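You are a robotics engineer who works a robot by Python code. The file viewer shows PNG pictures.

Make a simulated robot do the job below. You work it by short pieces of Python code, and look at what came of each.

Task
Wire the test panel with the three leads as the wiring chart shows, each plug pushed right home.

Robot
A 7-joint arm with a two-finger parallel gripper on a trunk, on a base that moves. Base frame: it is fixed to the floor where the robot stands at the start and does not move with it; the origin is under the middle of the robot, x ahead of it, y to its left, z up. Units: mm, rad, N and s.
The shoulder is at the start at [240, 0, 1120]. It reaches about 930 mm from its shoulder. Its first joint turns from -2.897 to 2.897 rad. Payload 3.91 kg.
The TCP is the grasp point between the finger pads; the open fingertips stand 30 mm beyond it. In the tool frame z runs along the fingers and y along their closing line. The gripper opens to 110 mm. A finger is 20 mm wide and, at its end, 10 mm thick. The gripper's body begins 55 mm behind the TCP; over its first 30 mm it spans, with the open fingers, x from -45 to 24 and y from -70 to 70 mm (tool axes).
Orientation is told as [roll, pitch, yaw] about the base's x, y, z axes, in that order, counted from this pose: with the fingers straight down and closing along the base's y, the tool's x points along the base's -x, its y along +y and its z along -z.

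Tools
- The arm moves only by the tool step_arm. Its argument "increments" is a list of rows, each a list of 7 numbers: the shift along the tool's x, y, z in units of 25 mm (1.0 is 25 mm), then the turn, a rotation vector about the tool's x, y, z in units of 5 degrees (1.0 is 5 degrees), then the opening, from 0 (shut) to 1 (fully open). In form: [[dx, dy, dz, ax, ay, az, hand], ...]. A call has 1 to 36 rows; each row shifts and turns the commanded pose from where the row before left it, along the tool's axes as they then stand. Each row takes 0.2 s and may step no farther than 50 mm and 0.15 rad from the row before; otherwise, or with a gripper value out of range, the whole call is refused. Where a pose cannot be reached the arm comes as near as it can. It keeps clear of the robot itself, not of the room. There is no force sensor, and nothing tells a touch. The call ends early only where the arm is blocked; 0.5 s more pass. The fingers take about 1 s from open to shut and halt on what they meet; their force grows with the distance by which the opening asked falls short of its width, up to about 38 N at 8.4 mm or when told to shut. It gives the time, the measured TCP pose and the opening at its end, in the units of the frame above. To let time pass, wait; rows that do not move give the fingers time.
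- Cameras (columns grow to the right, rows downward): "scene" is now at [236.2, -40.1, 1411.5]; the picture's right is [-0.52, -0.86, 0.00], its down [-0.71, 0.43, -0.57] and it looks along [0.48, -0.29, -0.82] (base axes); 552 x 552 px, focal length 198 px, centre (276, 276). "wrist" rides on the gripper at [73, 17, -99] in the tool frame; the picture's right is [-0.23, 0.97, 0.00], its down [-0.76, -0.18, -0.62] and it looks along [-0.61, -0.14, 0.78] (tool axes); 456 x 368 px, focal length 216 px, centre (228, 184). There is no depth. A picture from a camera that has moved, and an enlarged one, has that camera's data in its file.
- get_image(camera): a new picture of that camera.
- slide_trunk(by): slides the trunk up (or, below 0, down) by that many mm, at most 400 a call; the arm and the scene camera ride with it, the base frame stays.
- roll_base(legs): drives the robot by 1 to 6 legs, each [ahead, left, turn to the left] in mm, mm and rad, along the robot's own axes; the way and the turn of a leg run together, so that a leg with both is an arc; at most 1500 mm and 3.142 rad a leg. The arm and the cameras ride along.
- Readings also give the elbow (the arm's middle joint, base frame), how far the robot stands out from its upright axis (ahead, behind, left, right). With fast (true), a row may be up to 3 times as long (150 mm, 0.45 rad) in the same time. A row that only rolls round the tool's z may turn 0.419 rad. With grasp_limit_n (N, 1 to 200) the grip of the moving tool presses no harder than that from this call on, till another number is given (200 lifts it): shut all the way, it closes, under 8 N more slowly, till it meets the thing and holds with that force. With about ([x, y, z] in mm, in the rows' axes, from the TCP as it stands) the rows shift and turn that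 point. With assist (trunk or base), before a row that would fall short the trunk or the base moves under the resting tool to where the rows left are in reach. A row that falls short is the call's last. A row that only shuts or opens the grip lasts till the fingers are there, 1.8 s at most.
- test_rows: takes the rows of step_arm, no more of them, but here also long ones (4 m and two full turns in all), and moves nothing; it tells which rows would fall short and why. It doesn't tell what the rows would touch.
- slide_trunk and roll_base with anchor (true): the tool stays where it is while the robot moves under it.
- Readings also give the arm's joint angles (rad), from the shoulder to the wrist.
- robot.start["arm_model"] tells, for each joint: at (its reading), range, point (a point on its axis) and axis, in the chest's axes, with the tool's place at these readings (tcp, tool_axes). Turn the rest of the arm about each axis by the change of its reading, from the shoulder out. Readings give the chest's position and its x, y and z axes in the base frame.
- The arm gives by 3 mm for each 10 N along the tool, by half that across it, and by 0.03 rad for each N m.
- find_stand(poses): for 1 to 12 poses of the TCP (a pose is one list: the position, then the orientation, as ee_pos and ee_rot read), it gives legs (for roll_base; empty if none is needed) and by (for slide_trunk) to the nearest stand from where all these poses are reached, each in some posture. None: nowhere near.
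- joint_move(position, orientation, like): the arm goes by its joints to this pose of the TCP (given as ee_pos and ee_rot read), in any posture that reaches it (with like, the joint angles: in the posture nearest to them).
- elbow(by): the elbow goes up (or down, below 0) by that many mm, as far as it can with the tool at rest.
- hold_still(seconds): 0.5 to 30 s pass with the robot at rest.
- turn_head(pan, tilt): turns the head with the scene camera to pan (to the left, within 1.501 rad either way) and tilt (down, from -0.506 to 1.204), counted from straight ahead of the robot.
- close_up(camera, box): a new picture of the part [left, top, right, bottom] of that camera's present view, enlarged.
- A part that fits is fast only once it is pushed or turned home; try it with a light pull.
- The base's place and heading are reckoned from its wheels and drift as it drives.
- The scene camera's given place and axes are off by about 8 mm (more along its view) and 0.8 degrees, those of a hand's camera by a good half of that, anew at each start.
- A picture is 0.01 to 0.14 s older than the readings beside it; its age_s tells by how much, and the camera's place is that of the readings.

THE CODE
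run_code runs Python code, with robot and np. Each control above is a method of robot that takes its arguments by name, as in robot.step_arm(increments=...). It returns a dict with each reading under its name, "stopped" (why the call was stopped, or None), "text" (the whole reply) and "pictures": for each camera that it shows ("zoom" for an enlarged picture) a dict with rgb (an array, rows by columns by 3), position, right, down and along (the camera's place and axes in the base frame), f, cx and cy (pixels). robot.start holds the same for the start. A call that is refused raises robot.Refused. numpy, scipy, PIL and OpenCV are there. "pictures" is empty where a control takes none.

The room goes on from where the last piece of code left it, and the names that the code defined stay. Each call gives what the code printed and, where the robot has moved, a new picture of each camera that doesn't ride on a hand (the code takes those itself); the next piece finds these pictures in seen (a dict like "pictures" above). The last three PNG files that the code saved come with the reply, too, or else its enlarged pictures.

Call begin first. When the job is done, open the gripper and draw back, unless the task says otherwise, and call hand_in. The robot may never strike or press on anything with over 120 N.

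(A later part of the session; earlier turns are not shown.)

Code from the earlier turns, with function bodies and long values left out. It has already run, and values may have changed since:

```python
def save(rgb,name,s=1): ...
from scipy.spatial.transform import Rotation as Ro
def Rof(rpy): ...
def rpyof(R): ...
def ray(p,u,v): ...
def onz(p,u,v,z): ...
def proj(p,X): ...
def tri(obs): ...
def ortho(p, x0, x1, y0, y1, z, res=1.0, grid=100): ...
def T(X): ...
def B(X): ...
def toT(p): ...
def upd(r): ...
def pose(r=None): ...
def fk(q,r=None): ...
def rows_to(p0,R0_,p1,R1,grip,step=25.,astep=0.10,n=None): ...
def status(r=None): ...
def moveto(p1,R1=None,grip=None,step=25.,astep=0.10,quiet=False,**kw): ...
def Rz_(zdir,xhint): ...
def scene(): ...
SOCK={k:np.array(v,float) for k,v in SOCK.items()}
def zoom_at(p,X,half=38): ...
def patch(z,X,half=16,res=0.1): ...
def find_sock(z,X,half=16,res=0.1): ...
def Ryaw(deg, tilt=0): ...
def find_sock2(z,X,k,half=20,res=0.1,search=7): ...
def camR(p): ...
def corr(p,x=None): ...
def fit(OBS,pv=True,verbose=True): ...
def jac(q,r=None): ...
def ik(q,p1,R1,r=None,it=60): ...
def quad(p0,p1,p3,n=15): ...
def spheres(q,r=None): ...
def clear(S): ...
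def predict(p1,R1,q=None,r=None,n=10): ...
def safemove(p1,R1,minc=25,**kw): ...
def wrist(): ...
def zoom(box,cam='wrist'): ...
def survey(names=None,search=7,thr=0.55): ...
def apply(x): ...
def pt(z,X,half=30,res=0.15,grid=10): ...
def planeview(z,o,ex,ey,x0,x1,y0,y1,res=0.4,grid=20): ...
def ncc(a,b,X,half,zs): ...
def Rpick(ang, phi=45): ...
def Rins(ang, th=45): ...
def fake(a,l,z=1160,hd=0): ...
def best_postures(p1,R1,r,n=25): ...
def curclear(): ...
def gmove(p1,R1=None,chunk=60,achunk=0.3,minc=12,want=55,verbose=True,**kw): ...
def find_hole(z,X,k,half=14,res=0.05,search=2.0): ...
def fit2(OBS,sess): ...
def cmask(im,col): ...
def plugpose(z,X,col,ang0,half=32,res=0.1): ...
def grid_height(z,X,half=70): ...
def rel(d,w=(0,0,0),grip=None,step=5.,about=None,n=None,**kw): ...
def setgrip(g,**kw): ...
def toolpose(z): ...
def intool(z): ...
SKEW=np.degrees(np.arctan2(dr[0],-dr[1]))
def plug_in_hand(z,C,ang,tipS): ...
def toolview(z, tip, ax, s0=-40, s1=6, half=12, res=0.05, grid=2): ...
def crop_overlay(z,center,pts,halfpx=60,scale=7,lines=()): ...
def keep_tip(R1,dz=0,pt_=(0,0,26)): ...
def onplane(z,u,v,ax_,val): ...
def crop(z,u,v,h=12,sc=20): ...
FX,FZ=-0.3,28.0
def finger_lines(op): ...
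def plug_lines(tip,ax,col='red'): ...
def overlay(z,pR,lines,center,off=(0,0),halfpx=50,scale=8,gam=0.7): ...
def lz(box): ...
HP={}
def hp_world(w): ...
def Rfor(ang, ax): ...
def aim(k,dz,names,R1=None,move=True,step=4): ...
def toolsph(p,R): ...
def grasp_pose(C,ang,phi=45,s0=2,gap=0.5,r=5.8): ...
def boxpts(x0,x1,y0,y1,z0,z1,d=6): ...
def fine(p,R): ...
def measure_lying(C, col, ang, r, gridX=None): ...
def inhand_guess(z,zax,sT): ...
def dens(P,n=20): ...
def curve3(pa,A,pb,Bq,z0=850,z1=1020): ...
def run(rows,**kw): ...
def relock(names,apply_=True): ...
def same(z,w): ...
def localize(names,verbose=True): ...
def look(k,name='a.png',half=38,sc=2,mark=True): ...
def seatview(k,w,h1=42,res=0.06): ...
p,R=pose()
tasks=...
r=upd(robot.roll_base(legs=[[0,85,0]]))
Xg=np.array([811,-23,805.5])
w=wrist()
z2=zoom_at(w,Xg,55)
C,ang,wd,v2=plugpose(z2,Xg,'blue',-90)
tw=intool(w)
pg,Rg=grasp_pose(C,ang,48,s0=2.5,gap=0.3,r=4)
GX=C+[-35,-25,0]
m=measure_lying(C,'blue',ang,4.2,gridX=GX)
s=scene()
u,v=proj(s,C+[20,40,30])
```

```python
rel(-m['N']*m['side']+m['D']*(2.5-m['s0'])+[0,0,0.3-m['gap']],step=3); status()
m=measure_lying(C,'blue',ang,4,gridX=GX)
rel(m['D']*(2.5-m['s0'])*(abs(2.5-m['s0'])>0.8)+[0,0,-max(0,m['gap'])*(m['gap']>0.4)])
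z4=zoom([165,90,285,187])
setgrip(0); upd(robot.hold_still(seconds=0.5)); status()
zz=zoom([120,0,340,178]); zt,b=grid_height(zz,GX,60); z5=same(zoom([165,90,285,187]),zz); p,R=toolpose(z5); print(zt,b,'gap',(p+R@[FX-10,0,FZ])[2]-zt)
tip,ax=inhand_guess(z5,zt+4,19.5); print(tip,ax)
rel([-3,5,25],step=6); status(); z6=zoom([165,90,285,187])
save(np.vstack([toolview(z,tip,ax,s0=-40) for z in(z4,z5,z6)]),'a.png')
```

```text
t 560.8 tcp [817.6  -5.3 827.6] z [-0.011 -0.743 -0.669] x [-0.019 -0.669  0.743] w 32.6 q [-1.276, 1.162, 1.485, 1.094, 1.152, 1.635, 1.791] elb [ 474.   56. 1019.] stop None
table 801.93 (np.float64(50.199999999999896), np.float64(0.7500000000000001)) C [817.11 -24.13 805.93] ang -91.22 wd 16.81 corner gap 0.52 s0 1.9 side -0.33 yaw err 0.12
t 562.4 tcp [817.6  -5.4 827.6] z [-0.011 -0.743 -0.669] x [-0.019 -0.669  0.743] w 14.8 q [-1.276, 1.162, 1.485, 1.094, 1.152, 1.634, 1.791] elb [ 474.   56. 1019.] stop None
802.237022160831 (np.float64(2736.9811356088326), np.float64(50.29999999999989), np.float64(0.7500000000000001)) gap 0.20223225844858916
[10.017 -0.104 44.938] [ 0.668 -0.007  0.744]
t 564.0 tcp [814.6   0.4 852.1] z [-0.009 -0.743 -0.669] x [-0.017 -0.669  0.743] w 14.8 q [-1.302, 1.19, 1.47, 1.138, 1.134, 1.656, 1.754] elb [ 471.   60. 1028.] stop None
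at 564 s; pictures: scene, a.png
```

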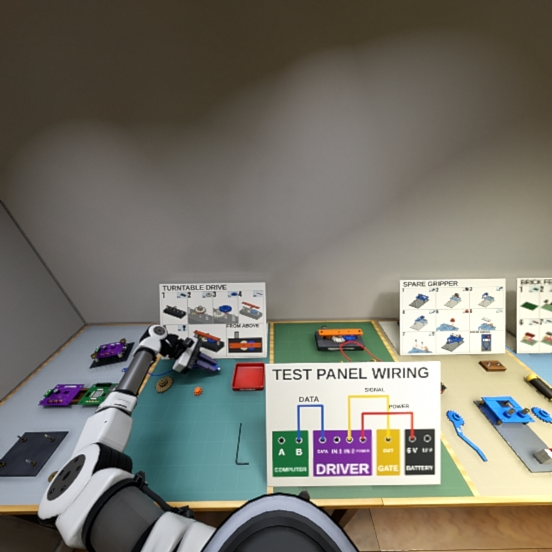

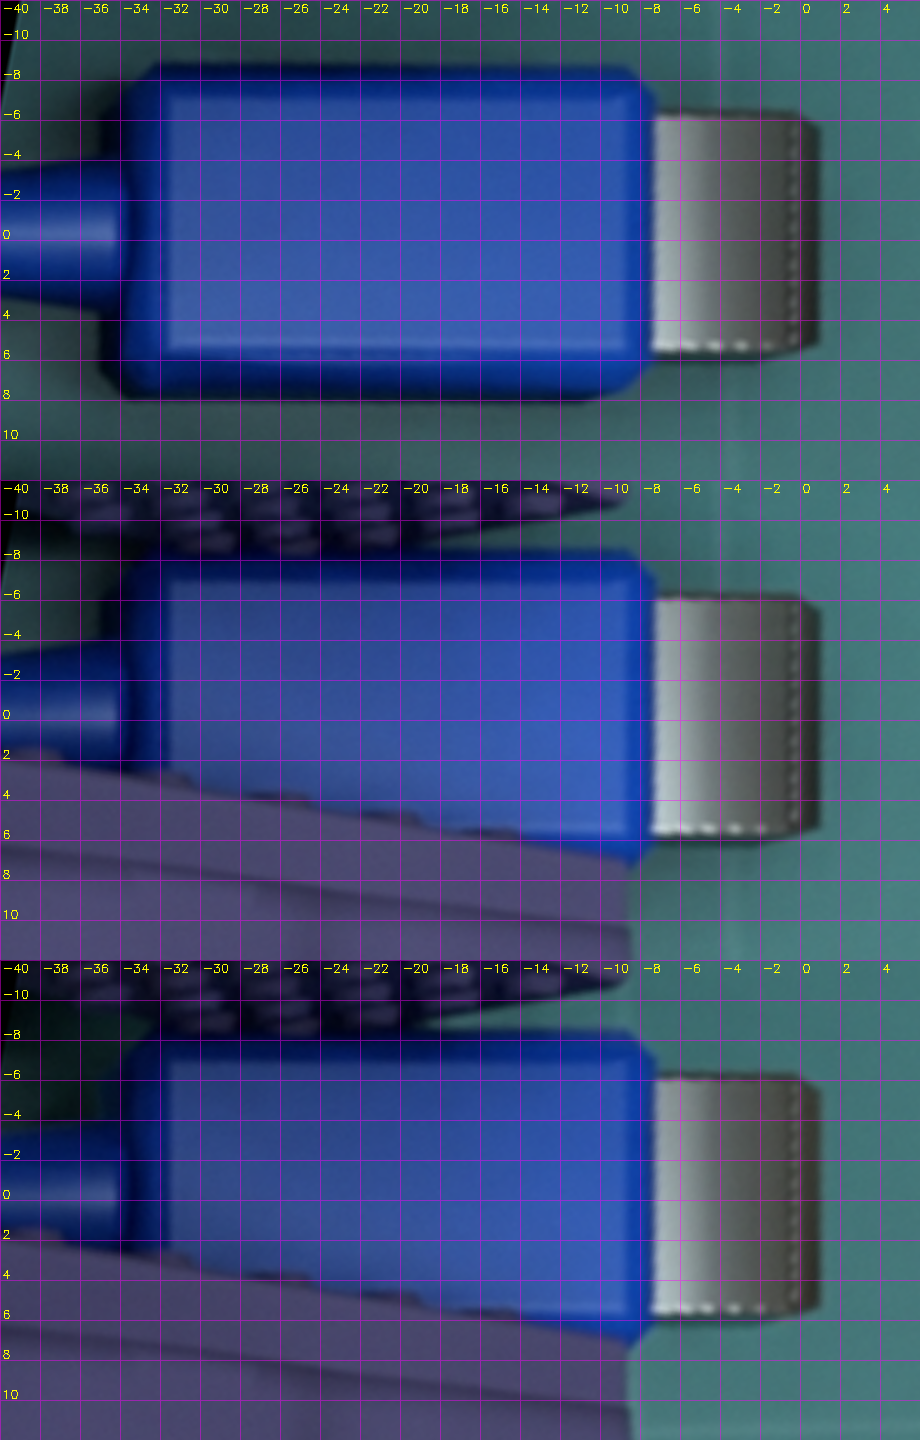

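```python
a2=ax.copy(); a2[1]=0; HP.update(tip=tip+[0,0.1,0]+0.3*ax,ax=a2/np.linalg.norm(a2))
gmove([822,40,950],Rpick(-88,45),step=12,chunk=100,verbose=False)
gmove([828,70,1080],Rpick(-80,42),step=12,chunk=100,verbose=False)
ims=[zoom([80,260,260,440],'scene')['rgb']]
gmove([828,50,1160],Rpick(-72,45),step=8,chunk=100,verbose=False)
ims.append(zoom([80,260,260,440],'scene')['rgb'])
gmove([825,10,1240],Rpick(-65,48),step=8,chunk=100,verbose=False)
ims.append(zoom([80,260,260,440],'scene')['rgb']); save(np.hstack(ims),'a.png')
```

```text
t 567.0 tcp [821.8  39.2 950.8] z [ 0.031 -0.7   -0.714] x [ 0.024 -0.713  0.7  ] w 14.8 q [-1.307, 1.339, 1.386, 1.133, 1.082, 1.73, 1.648] elb [ 471.   75. 1082.] stop None
t 570.5 tcp [ 827.1   70.3 1081.2] z [ 0.12  -0.659 -0.743] x [ 0.132 -0.731  0.67 ] w 14.8 q [-1.314, 1.55, 1.302, 1.089, 0.963, 1.782, 1.466] elb [ 469.   86. 1156.] stop None
t 573.1 tcp [ 827.9   49.2 1158.3] z [ 0.219 -0.674 -0.705] x [ 0.217 -0.671  0.709] w 14.8 q [-1.349, 1.618, 1.215, 1.168, 0.876, 1.73, 1.239] elb [ 454.   89. 1184.] stop None
t 576.4 tcp [ 825.2   10.  1240.2] z [ 0.316 -0.67  -0.672] x [ 0.283 -0.609  0.741] w 14.8 q [-1.386, 1.7, 1.122, 1.283, 0.805, 1.632, 0.991] elb [ 442.   90. 1217.] stop None
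at 577 s; pictures: scene, a.png
```

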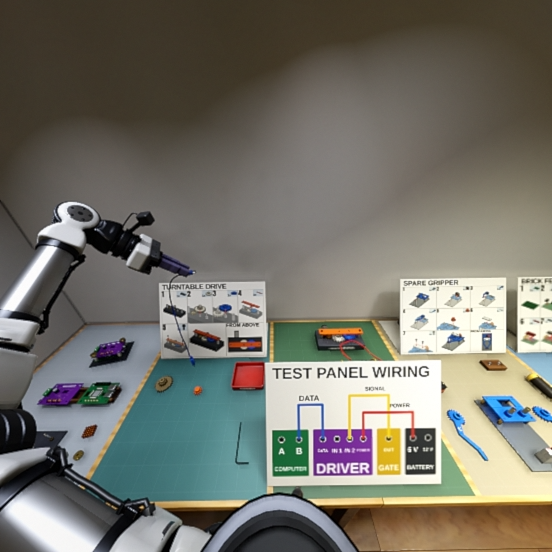

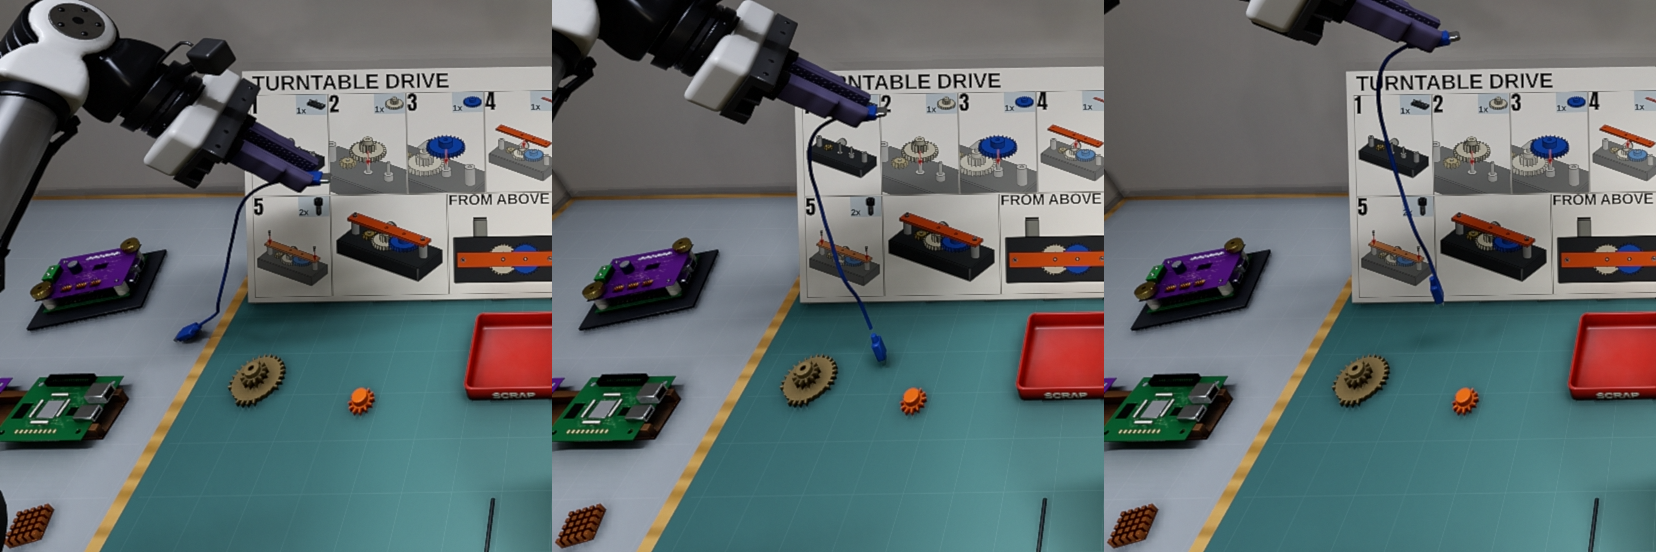

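```python
gmove([815,-150,1262],Rpick(-50,48),step=12,chunk=150,verbose=False)
gmove([825,-325,1262],Rpick(-10,48),step=12,chunk=120,verbose=False)
gmove([1008,-310,1235],Rpick(0,48),step=10,chunk=200,verbose=False); print(curclear())
upd(robot.hold_still(seconds=2)); z=zoom([230,220,370,360],'scene'); ims=[z['rgb']]
gmove([1008,-310,1172],Rpick(0,48),step=8,chunk=200,verbose=False)
ims.append(zoom([240,270,360,390],'scene')['rgb'])
gmove([945,-318,1125],Rpick(0,42),step=8,chunk=200,verbose=False)
ims.append(zoom([240,270,360,390],'scene')['rgb']); save(np.hstack(ims),'a.png')
```

```text
t 584.3 tcp [ 813.8 -149.1 1262.9] z [ 0.474 -0.57  -0.671] x [ 0.429 -0.516  0.741] w 14.8 q [-1.491, 1.826, 1.115, 1.819, 0.852, 1.161, 0.429] elb [ 405.   86. 1261.] stop None
t 589.6 tcp [ 825.7 -323.3 1263.1] z [ 0.732 -0.127 -0.669] x [ 0.659 -0.112  0.743] w 14.8 q [-1.077, 1.953, 1.051, 2.131, 1.686, 1.332, -1.066] elb [ 527.   18. 1309.] stop None
t 594.1 tcp [1006.9 -311.9 1233.7] z [ 0.741 -0.009 -0.671] x [ 0.671 -0.002  0.741] w 14.8 q [-0.737, 1.887, 1.33, 1.59, 1.904, 1.276, -0.949] elb [ 619.  -50. 1282.] stop None
{'chart': 178, 'signL': 161, 'signR': 401, 'model': 352, 'wall': 41}
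t 598.8 tcp [1006.9 -309.1 1172.6] z [ 0.741 -0.001 -0.671] x [0.671 0.004 0.741] w 14.8 q [-0.759, 1.815, 1.408, 1.672, 2.004, 1.227, -1.035] elb [ 622.  -42. 1255.] stop None
t 601.9 tcp [ 947.  -320.6 1124.4] z [ 0.675  0.002 -0.738] x [0.738 0.003 0.675] w 14.8 q [-0.826, 1.787, 1.429, 1.881, 1.988, 1.302, -1.155] elb [ 610.  -21. 1243.] stop None
at 602 s; pictures: scene, a.png
```

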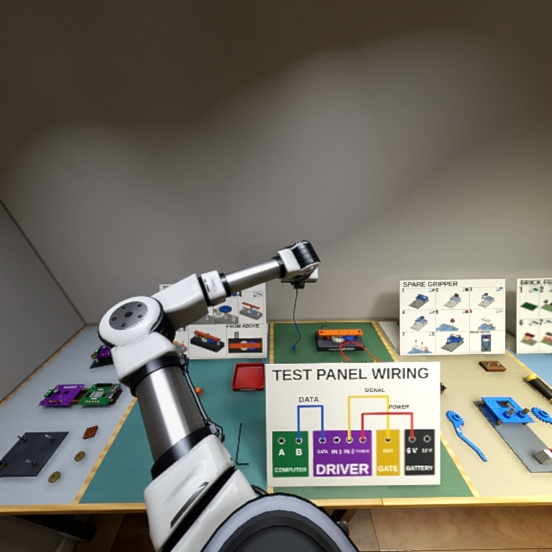

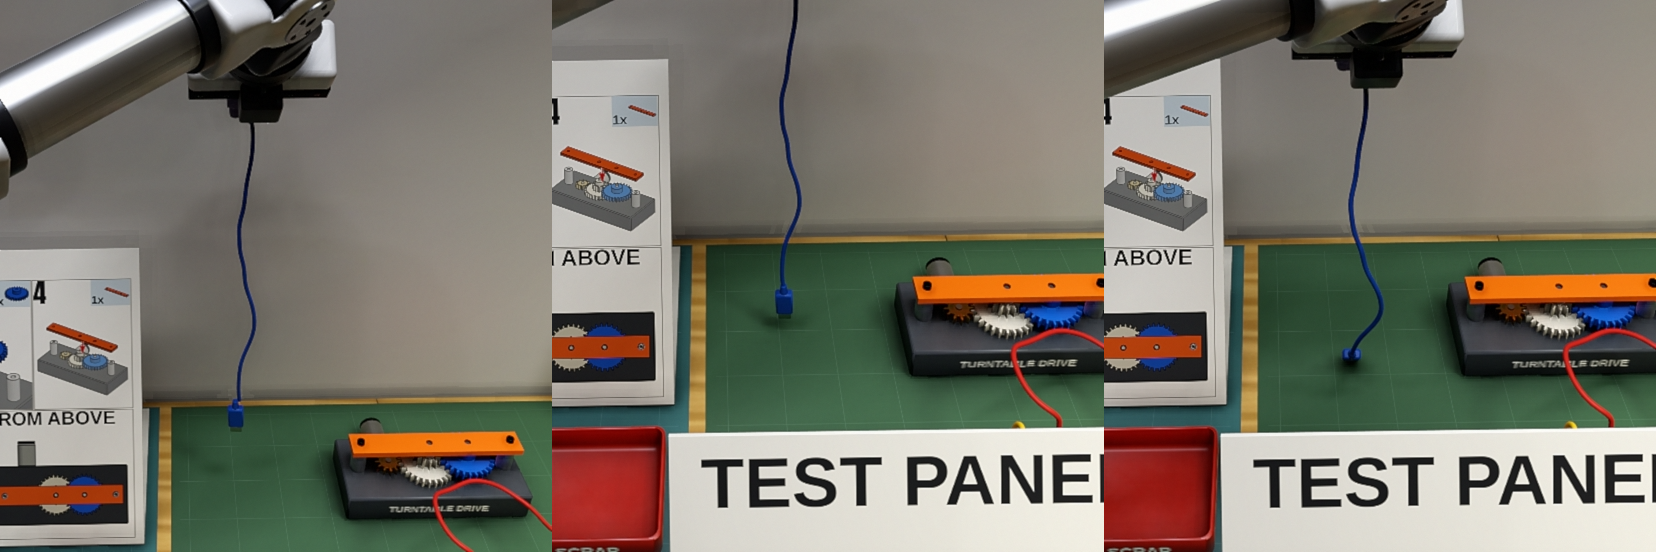

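```python
gmove([920,-345,1050],Rpick(0,30),step=8,chunk=50,verbose=False)
ims=[zoom([240,270,360,390],'scene')['rgb']]
gmove([865,-385,1010],Rins(-12,10),step=8,chunk=45,verbose=False,want=60)
ims.append(zoom([240,270,360,390],'scene')['rgb'])
RI=Rfor(SKEW,HP['ax'])
gmove(SOCK['B']+[5,-25,70]-RI@HP['tip'],RI,step=8,chunk=35,achunk=0.25,verbose=False,want=60)
ims.append(zoom([240,270,360,390],'scene')['rgb']); save(np.hstack(ims),'a.png'); print(curclear())
w=wrist(); save(w['rgb'][::-1,::-1].copy(),'b.png',2)
z7=zoom([165,90,285,187]); save(np.vstack([toolview(z,tip,ax) for z in(z6,z7)]),'c.png')
```

```text
t 605.4 tcp [ 919.8 -347.6 1050.8] z [ 0.497 -0.002 -0.868] x [ 0.868 -0.003  0.497] w 14.8 q [-0.747, 1.723, 1.51, 1.861, 1.88, 1.365, -1.161] elb [ 630.  -39. 1217.] stop None
t 609.3 tcp [ 865.  -384.4 1008.7] z [-0.17   0.039 -0.985] x [ 0.963 -0.205 -0.174] w 14.8 q [-0.511, 1.662, 1.541, 1.506, 1.356, 1.731, -0.799] elb [ 675. -107. 1194.] stop None
t 613.1 tcp [ 813.1 -360.4  958.3] z [-0.67  -0.01  -0.742] x [ 0.742  0.009 -0.67 ] w 14.8 q [-0.454, 1.658, 1.834, 1.299, 0.873, 1.847, -0.841] elb [ 682. -126. 1190.] stop None
{'chart': 70, 'signL': 102, 'signR': 310, 'model': 101, 'wall': 72}
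at 613 s; pictures: scene, a.png, b.png, c.png
```

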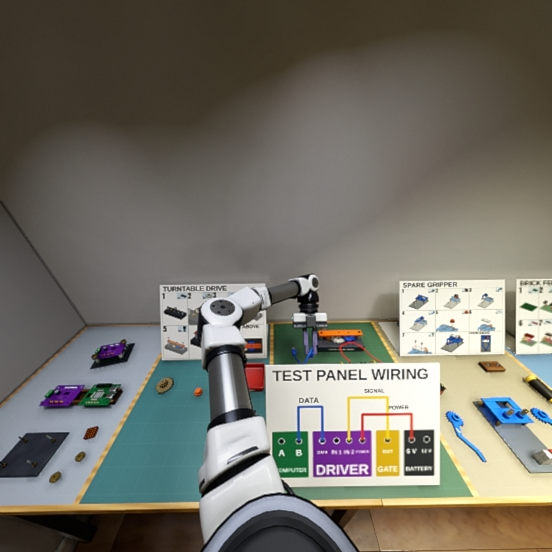

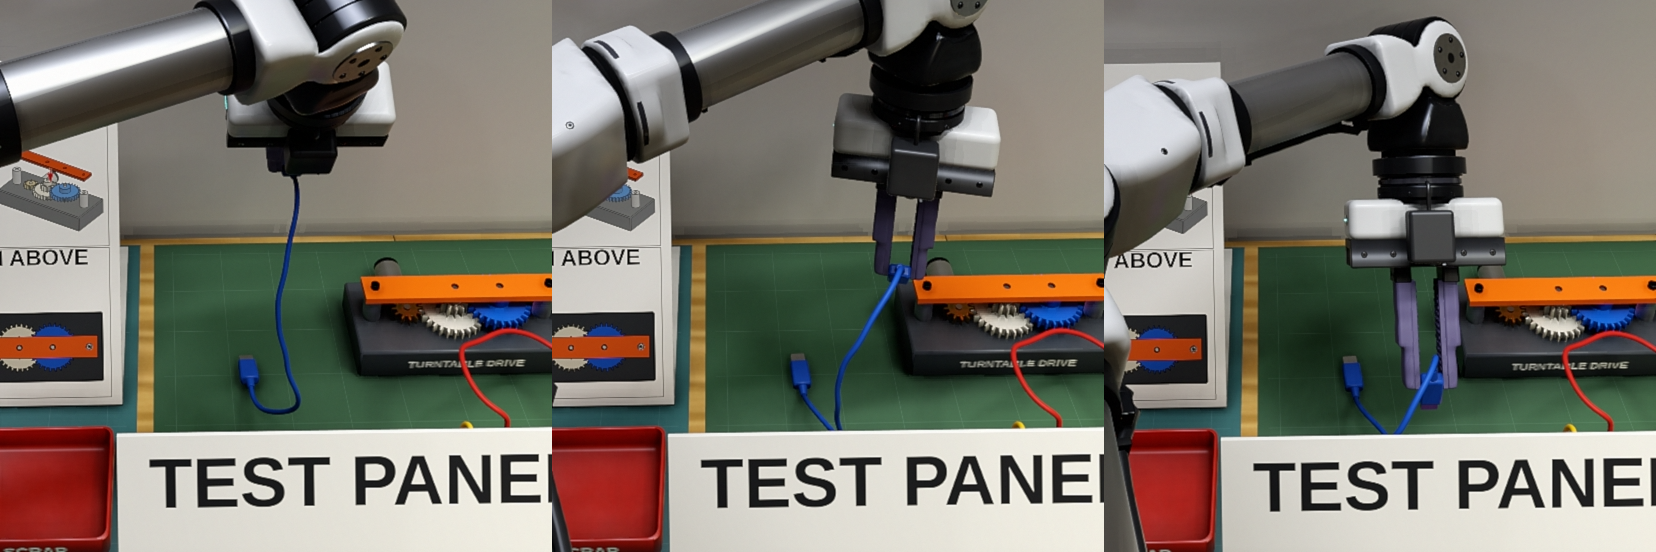

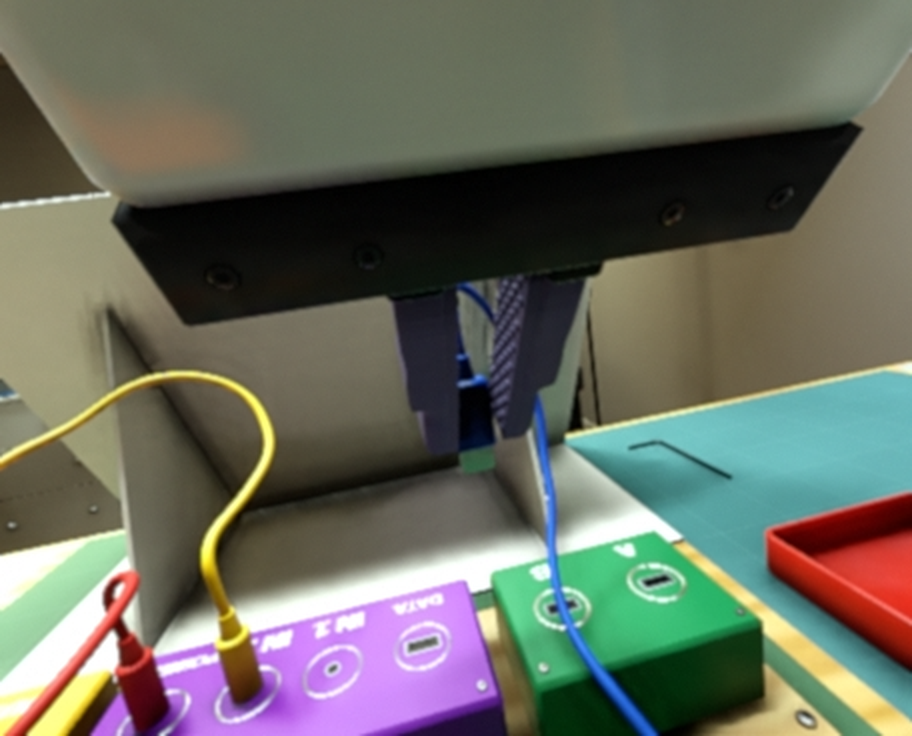

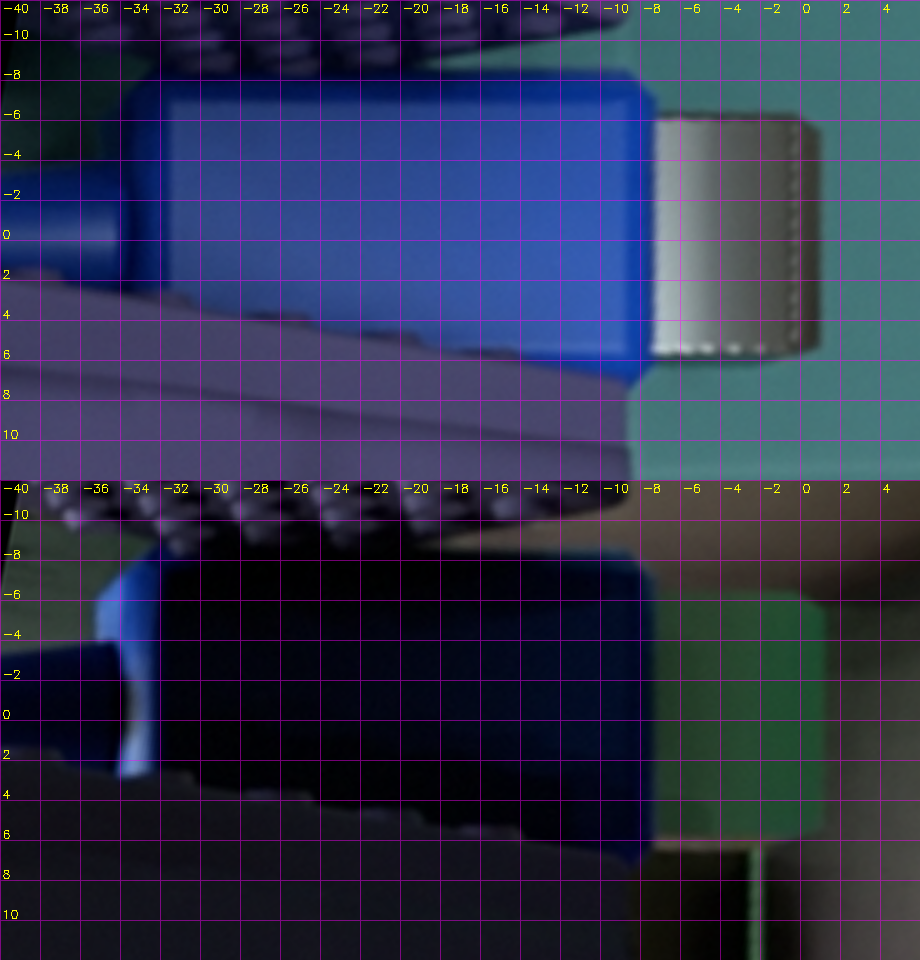

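```python
print(status())
print(SOCK)
w=wrist(); save(w['rgb'],'w.png',2)
```

```text
t 613.1 tcp [ 813.1 -360.4  958.3] z [-0.67  -0.01  -0.742] x [ 0.742  0.009 -0.67 ] w 14.8 q [-0.454, 1.658, 1.834, 1.299, 0.873, 1.847, -0.841] elb [ 682. -126. 1190.] stop None
None
{'A': array([ 785.506, -291.522,  847.762]), 'B': array([ 786.123, -335.518,  847.762]), 'DATA': array([ 786.965, -395.512,  847.762]), 'IN1': array([ 787.47 , -431.509,  847.762]), 'IN2': array([ 787.919, -463.505,  847.762]), 'PWR': array([ 788.396, -497.502,  847.762]), 'OUT': array([ 789.294, -561.496,  847.762]), '6V': array([ 790.15 , -622.49 ,  847.762]), '12V': array([ 790.683, -660.486,  847.762])}
at 613 s; pictures: w.png
```

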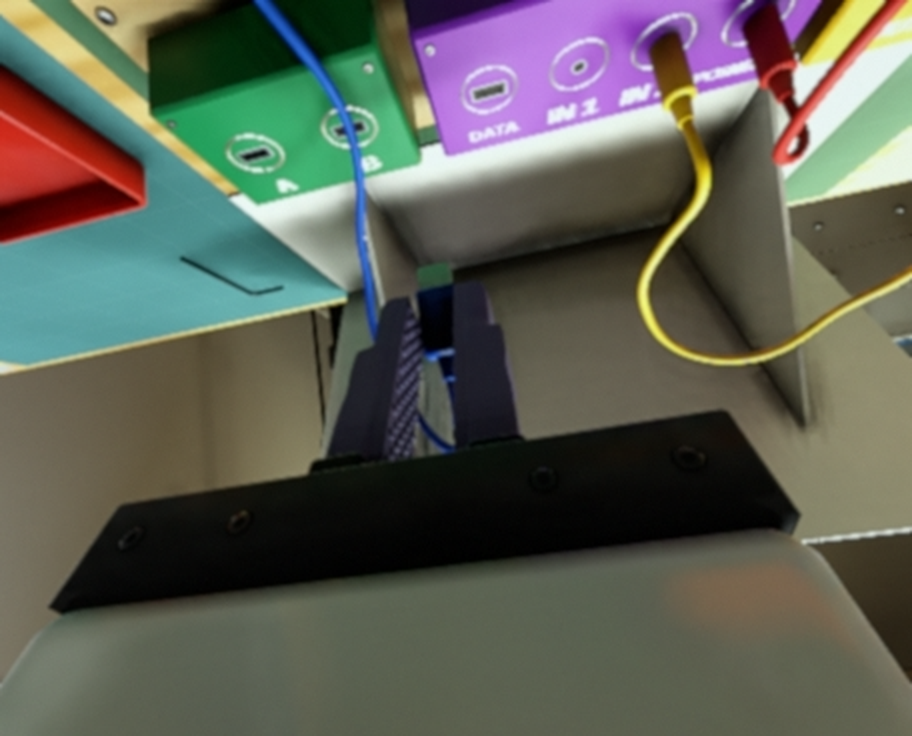

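```python
d=relock(['A','DATA','IN1'],apply_=False); print(d)
z=zoom([200,230,400,430],'scene'); save(z['rgb'],'s.png',2)
t,a=hp_world(w); print(t,a)
```

```text
A [-1.   0.5  0. ] 0.72
DATA [-1.4  0.5  0. ] 0.68
IN1 [-1.6  0.3  0. ] 0.9
[-1.44  0.48  0.  ]
[ 788.782 -361.584  918.158] [-0.003 -0.002 -1.   ]
at 613 s; pictures: s.png
```

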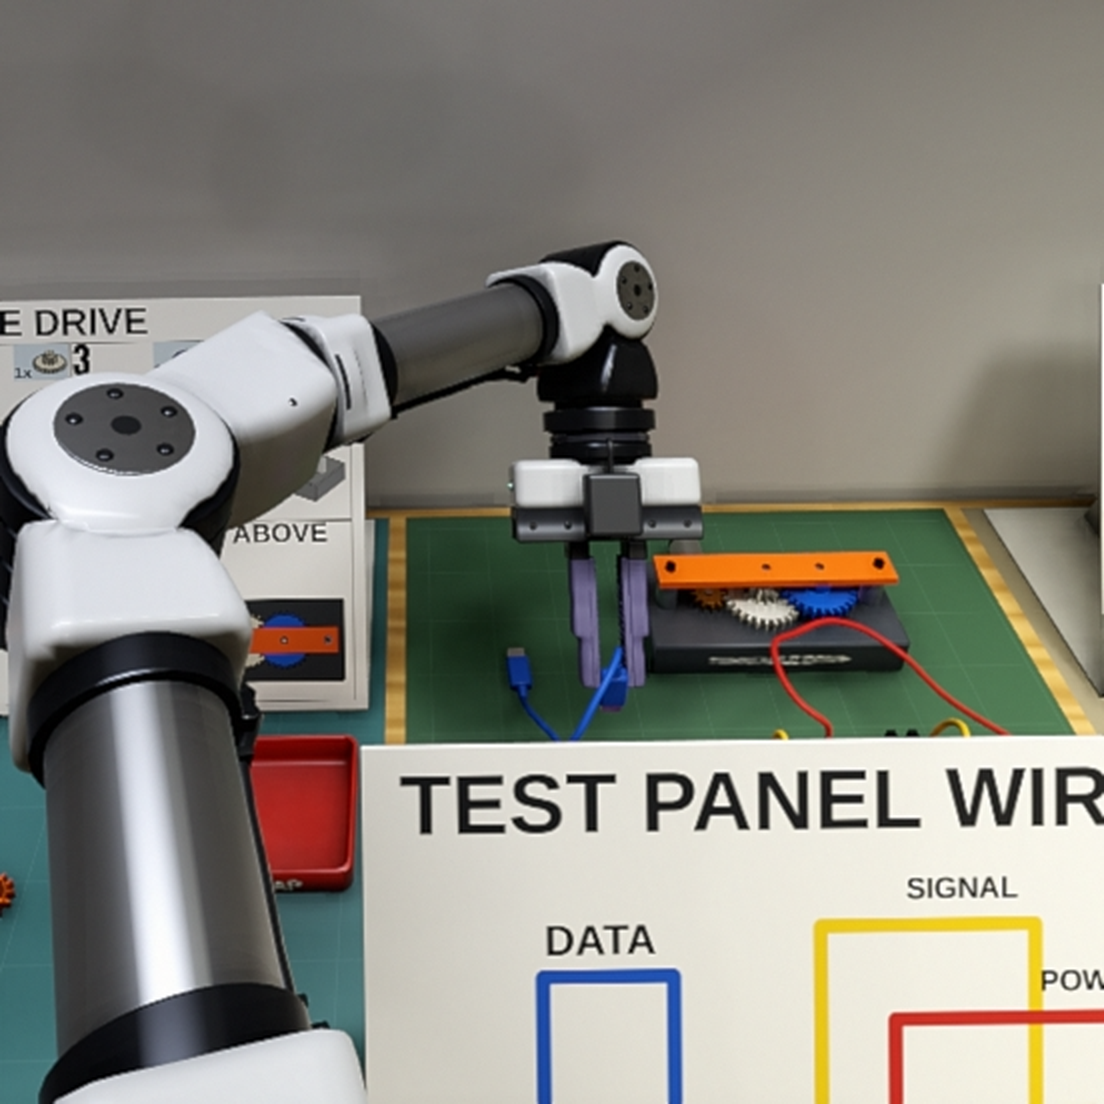

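```python
for k in SOCK: SOCK[k]=SOCK[k]+d
def tcp_for(tipX,R): return np.array(tipX)-R@HP['tip']
print(HP)
gmove(tcp_for(SOCK['B']+[0,-25,25],RI),RI)
w=wrist(); save(w['rgb'],'w.png',2)
print(hp_world(w))
```

```text
{'tip': array([10.218, -0.006, 45.161]), 'ax': array([0.668, 0.   , 0.744])}
[ 807. -359.  913.] [-0.45  1.6   1.88  1.3   0.92  1.79 -0.82] [ 681. -128. 1163.] chest z 1164.2 {'chart': 53, 'signL': 89, 'signR': 306, 'model': 61, 'wall': 78}
t 613.9 tcp [ 806.9 -359.1  913. ] z [-0.67  -0.01  -0.742] x [ 0.742  0.009 -0.67 ] w 14.8 q [-0.452, 1.595, 1.876, 1.297, 0.925, 1.791, -0.82] elb [ 681. -128. 1163.] stop None
(array([ 784.785, -360.006,  871.732]), array([-0.002, -0.001, -1.   ]))
at 614 s; pictures: scene, w.png
```

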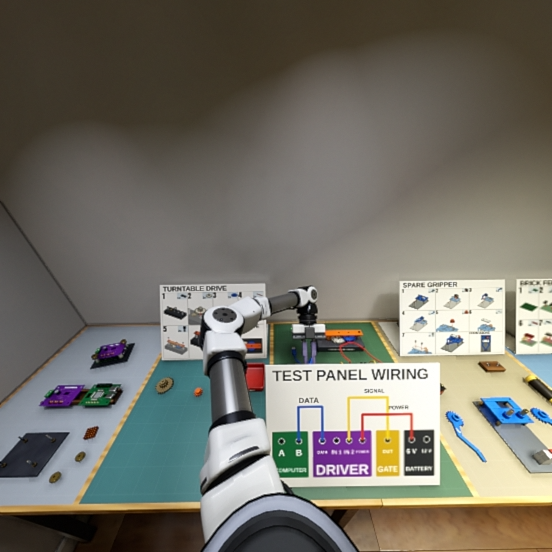

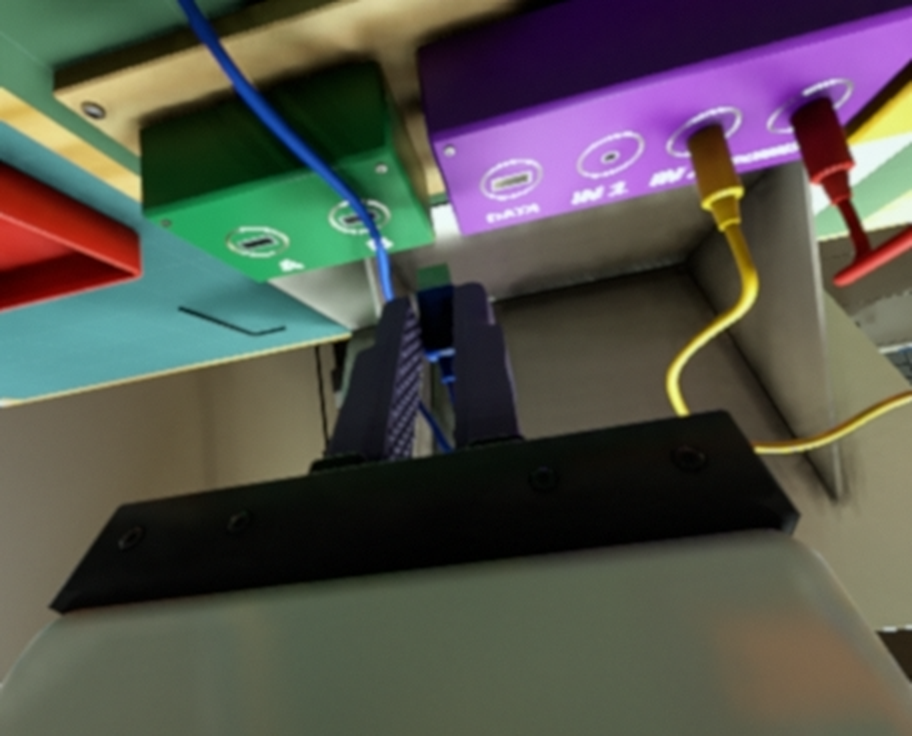

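```python
gmove(tcp_for(SOCK['B']+[0,-20,75],RI),RI)
gmove(tcp_for(SOCK['B']+[0,18,75],RI),RI)
w=wrist(); save(w['rgb'],'w0.png',2)
gmove(tcp_for(SOCK['B']+[0,18,25],RI),RI)
w=wrist(); save(w['rgb'],'w.png',2)
print(hp_world(w))
```

```text
[ 807. -356.  963.] [-0.48  1.67  1.83  1.34  0.87  1.84 -0.85] [ 679. -118. 1187.] chest z 1164.1 {'chart': 78, 'signL': 102, 'signR': 317, 'model': 108, 'wall': 78}
t 615.0 tcp [ 807.1 -355.8  963.1] z [-0.67  -0.01  -0.742] x [ 0.742  0.009 -0.67 ] w 14.8 q [-0.48, 1.667, 1.827, 1.335, 0.871, 1.843, -0.852] elb [ 679. -118. 1187.] stop None
[ 807. -316.  963.] [-0.55  1.72  1.88  1.37  0.86  1.83 -0.78] [ 669.  -97. 1205.] chest z 1163.4 {'chart': 102, 'signL': 76, 'signR': 355, 'model': 129, 'wall': 82}
t 615.9 tcp [ 807.1 -316.   963.5] z [-0.662 -0.006 -0.749] x [ 0.749  0.015 -0.662] w 14.8 q [-0.546, 1.716, 1.876, 1.367, 0.859, 1.834, -0.785] elb [ 669.  -97. 1205.] stop None
[ 807. -318.  914.] [-0.52  1.64  1.92  1.33  0.91  1.79 -0.75] [ 674. -105. 1174.] chest z 1163.6 {'chart': 78, 'signL': 60, 'signR': 347, 'model': 91, 'wall': 80}
t 617.0 tcp [ 807.1 -318.2  913.7] z [-0.67  -0.011 -0.742] x [ 0.742  0.009 -0.67 ] w 14.8 q [-0.524, 1.637, 1.922, 1.328, 0.911, 1.787, -0.75] elb [ 674. -105. 1174.] stop None
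(array([ 784.459, -319.209,  874.604]), array([-0.001, -0.003, -1.   ]))
at 617 s; pictures: scene, w0.png, w.png
```

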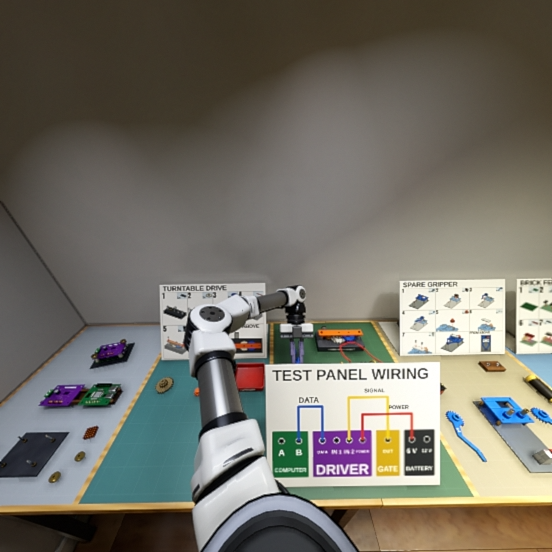

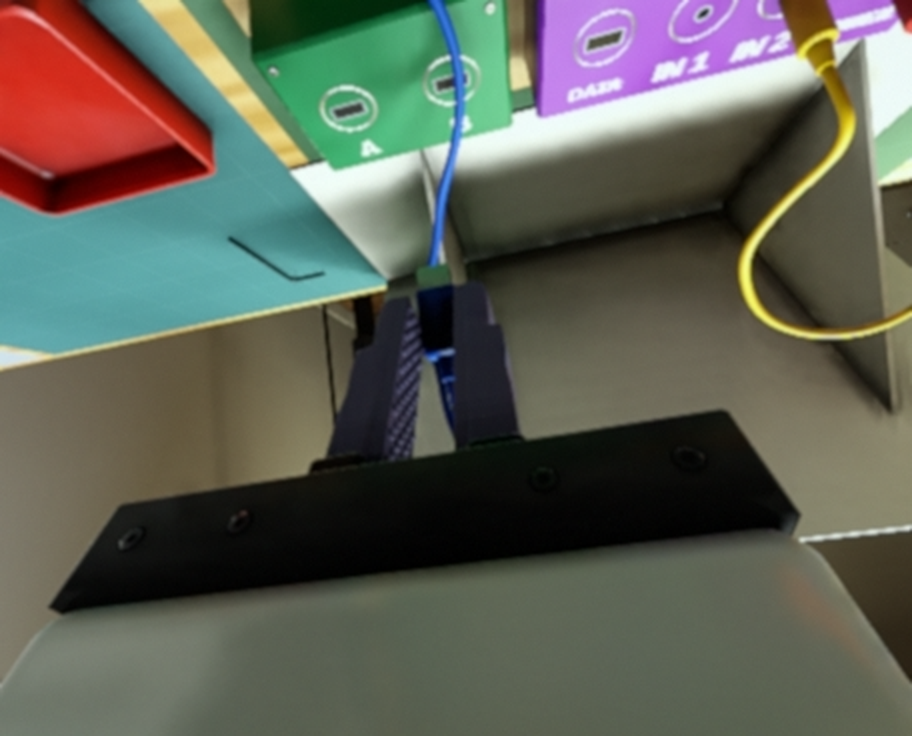

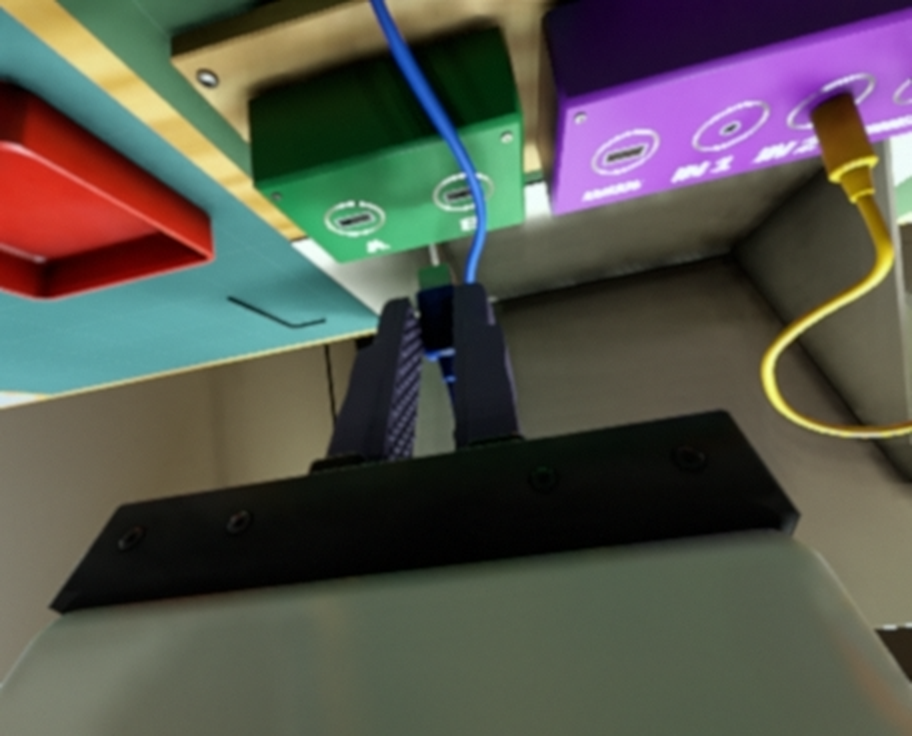

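```python
NM=['A','DATA','IN1']
def aimX(X,names,R1=None,step=4):
    w=localize(names); t,a=hp_world(w); e=np.array(X)-t
    p,R=toolpose(w); wv=np.zeros(3) if R1 is None else Ro.from_matrix(R1@R.T).as_rotvec()
    print('tip-B',(t-SOCK['B']).round(2),'axis',a.round(3),'turn',wv.round(3))
    rel(e,wv,step=step,about=HP['tip'])
aimX(SOCK['B']+[0,18,8],NM,RI)
aimX(SOCK['B']+[0,18,3],NM)
aim('B',2,NM,move=False)
look('B',half=45)
print(fine(*pose()))
```

```text
loc [('A', 0.67), ('DATA', 0.66), ('IN1', 0.87)] [-1.01 -0.5   1.53  0.61  1.88  1.43] res [ 0.02 -0.01 -0.09  0.01  0.05 -0.  ]
tip-B [-1.51 16.54 25.88] axis [-0.001 -0.005 -1.   ] turn [ 0.005 -0.001 -0.003]
loc [('A', 0.7), ('DATA', 0.69), ('IN1', 0.9)] [-0.43  0.6   1.88 -0.28 -0.56  1.86] res [ 0.   -0.   -0.01 -0.01  0.01  0.02]
tip-B [-0.08 18.54  7.69] axis [-0.001 -0.002 -1.   ] turn [0. 0. 0.]
loc [('A', 0.66), ('DATA', 0.65), ('IN1', 0.85)] [ 0.09 -0.2   2.05  0.48  2.75  1.09] res [ 0.02 -0.01 -0.07  0.03  0.04 -0.01]
tip-socket [-0.08 17.79  2.61] axis [-0.002 -0.003 -1.   ] turn [0. 0. 0.]
{'signL': 54}
at 619 s; pictures: scene, a.png
```

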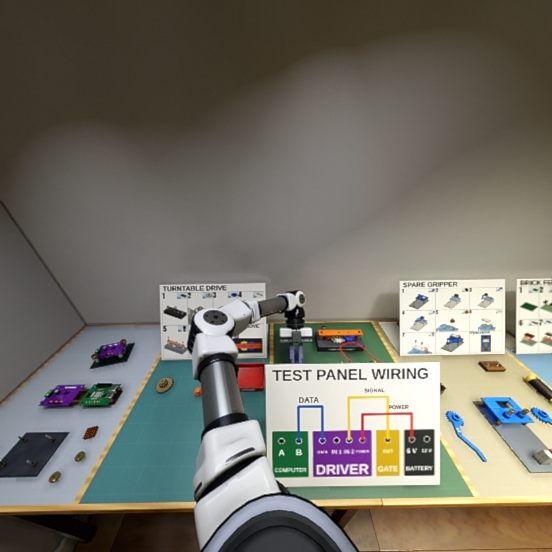

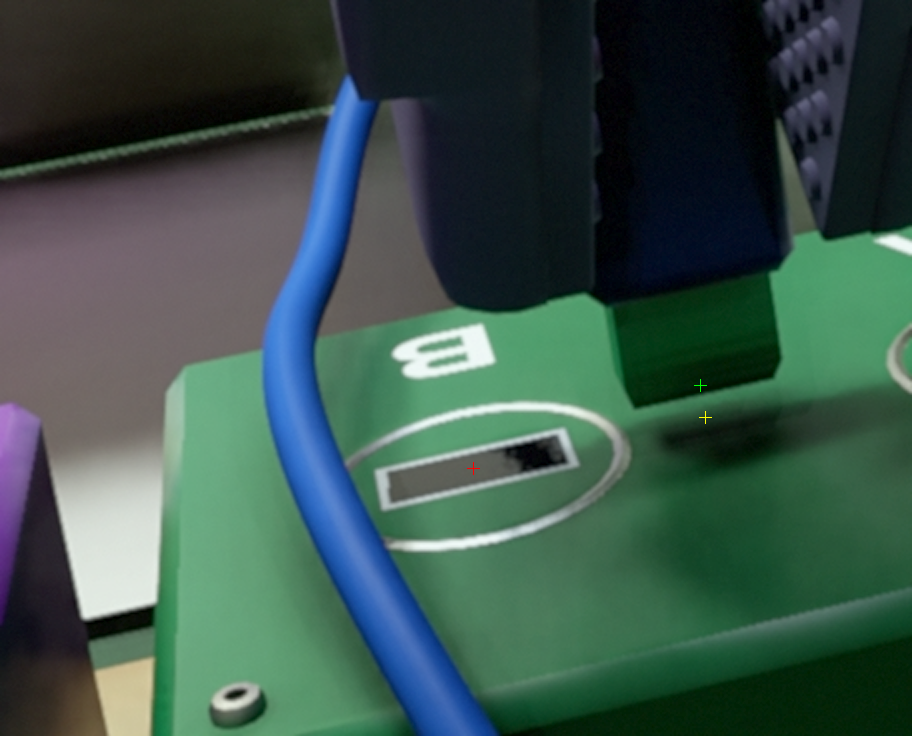

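```python
rel([0,-18,-0.6],step=4)
aim('B',2,NM,move=False); look('B','a0.png',half=45)
rel([0,-15,0],step=4)
aim('B',2,NM,move=False); look('B','a1.png',half=45)
print(fine(*pose()))
w=wrist(); save(w['rgb'],'w.png',2)
```

```text
loc [('A', 0.67), ('DATA', 0.67), ('IN1', 0.87)] [-0.77  0.35  2.51 -0.33 -0.33  0.1 ] res [ 0.    0.   -0.01 -0.01  0.    0.01]
tip-socket [-0.76 -0.02  2.31] axis [-0.002 -0.003 -1.   ] turn [0. 0. 0.]
loc [('A', 0.69), ('DATA', 0.69), ('IN1', 0.89)] [-1.65  0.75  0.85 -0.41 -1.6   1.07] res [-0.   -0.    0.01 -0.01 -0.01  0.01]
tip-socket [ -0.87 -13.48   2.12] axis [-0.002 -0.003 -1.   ] turn [0. 0. 0.]
{'bar': (44, 'cam')}
at 622 s; pictures: scene, a0.png, a1.png, w.png
```

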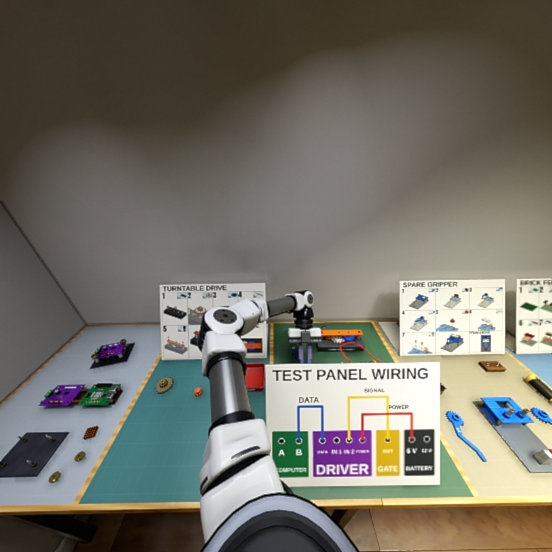

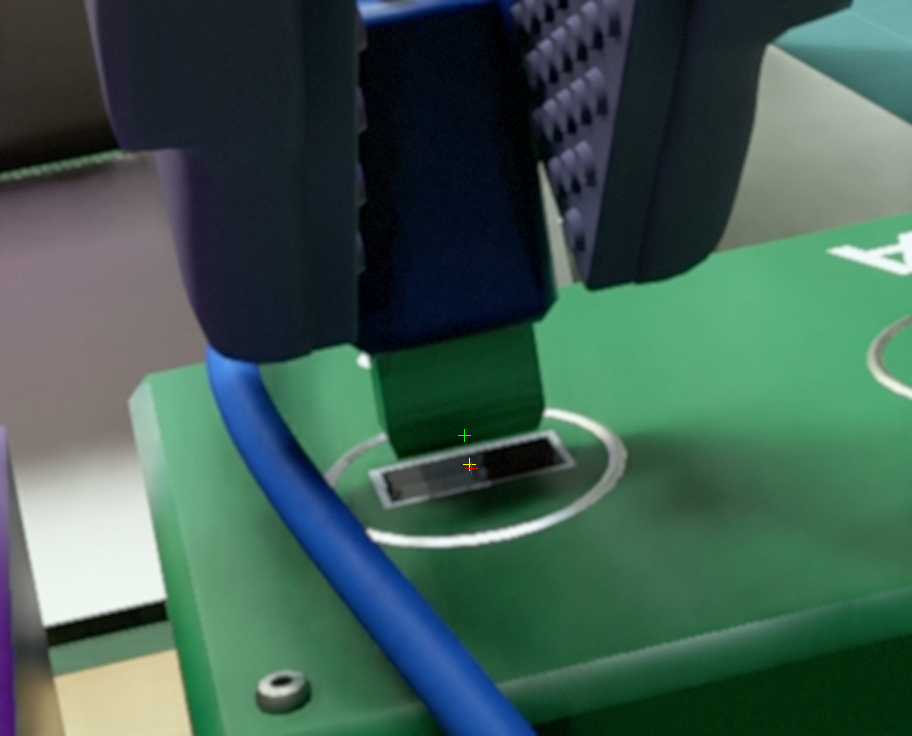

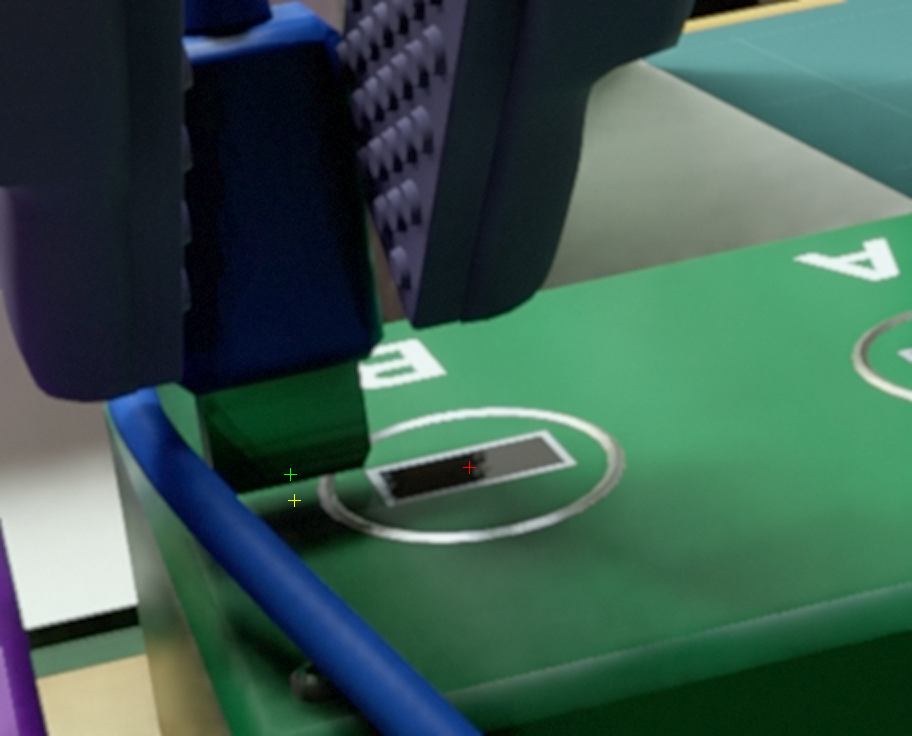

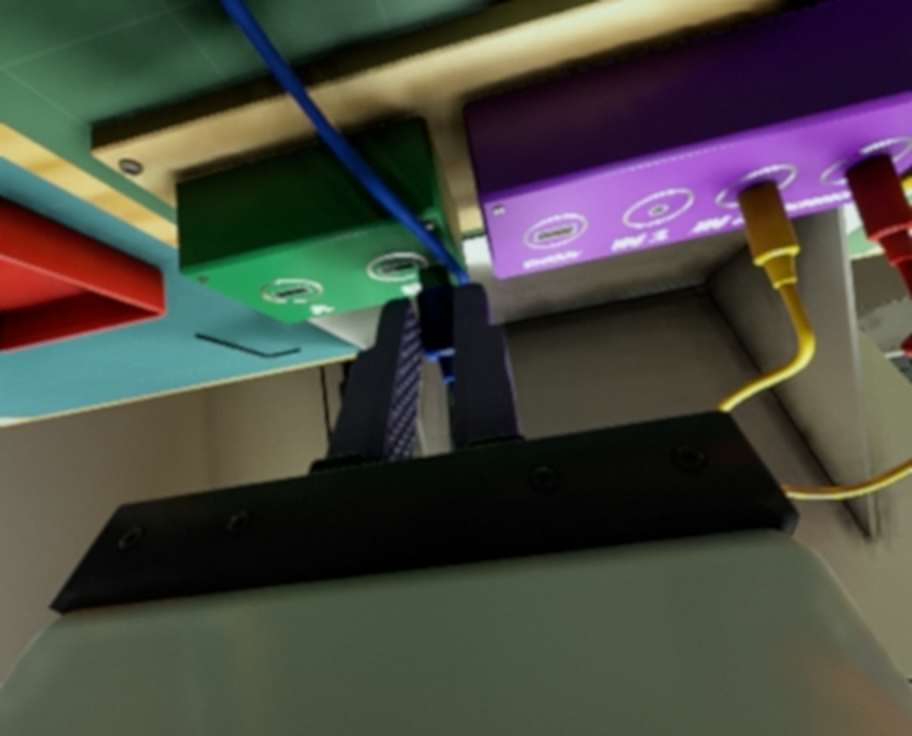

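```python
aim('B',2.5,NM,RI)
aim('B',2,NM,move=False); look('B','a0.png',half=45)
look('B','a1.png',half=25)
z=zoom([165,90,285,187]); save(np.hstack([z6['rgb'],z['rgb']]),'c.png',1.5)
```

```text
loc [('A', 0.69), ('DATA', 0.69), ('IN1', 0.89)] [-1.65  0.75  0.85 -0.41 -1.6   1.07] res [-0.   -0.    0.01 -0.01 -0.01  0.01]
tip-socket [ -0.87 -13.48   2.12] axis [-0.002 -0.003 -1.   ] turn [ 0.003 -0.002 -0.   ]
loc [('A', 0.7), ('DATA', 0.71), ('IN1', 0.92)] [ 0.15  0.92  0.68 -0.23  0.08  1.8 ] res [ 0.   -0.01 -0.01  0.    0.01  0.  ]
tip-socket [ 0.95 -1.24  2.92] axis [-0.     0.006 -1.   ] turn [0. 0. 0.]
at 623 s; pictures: scene, a0.png, a1.png, c.png
```

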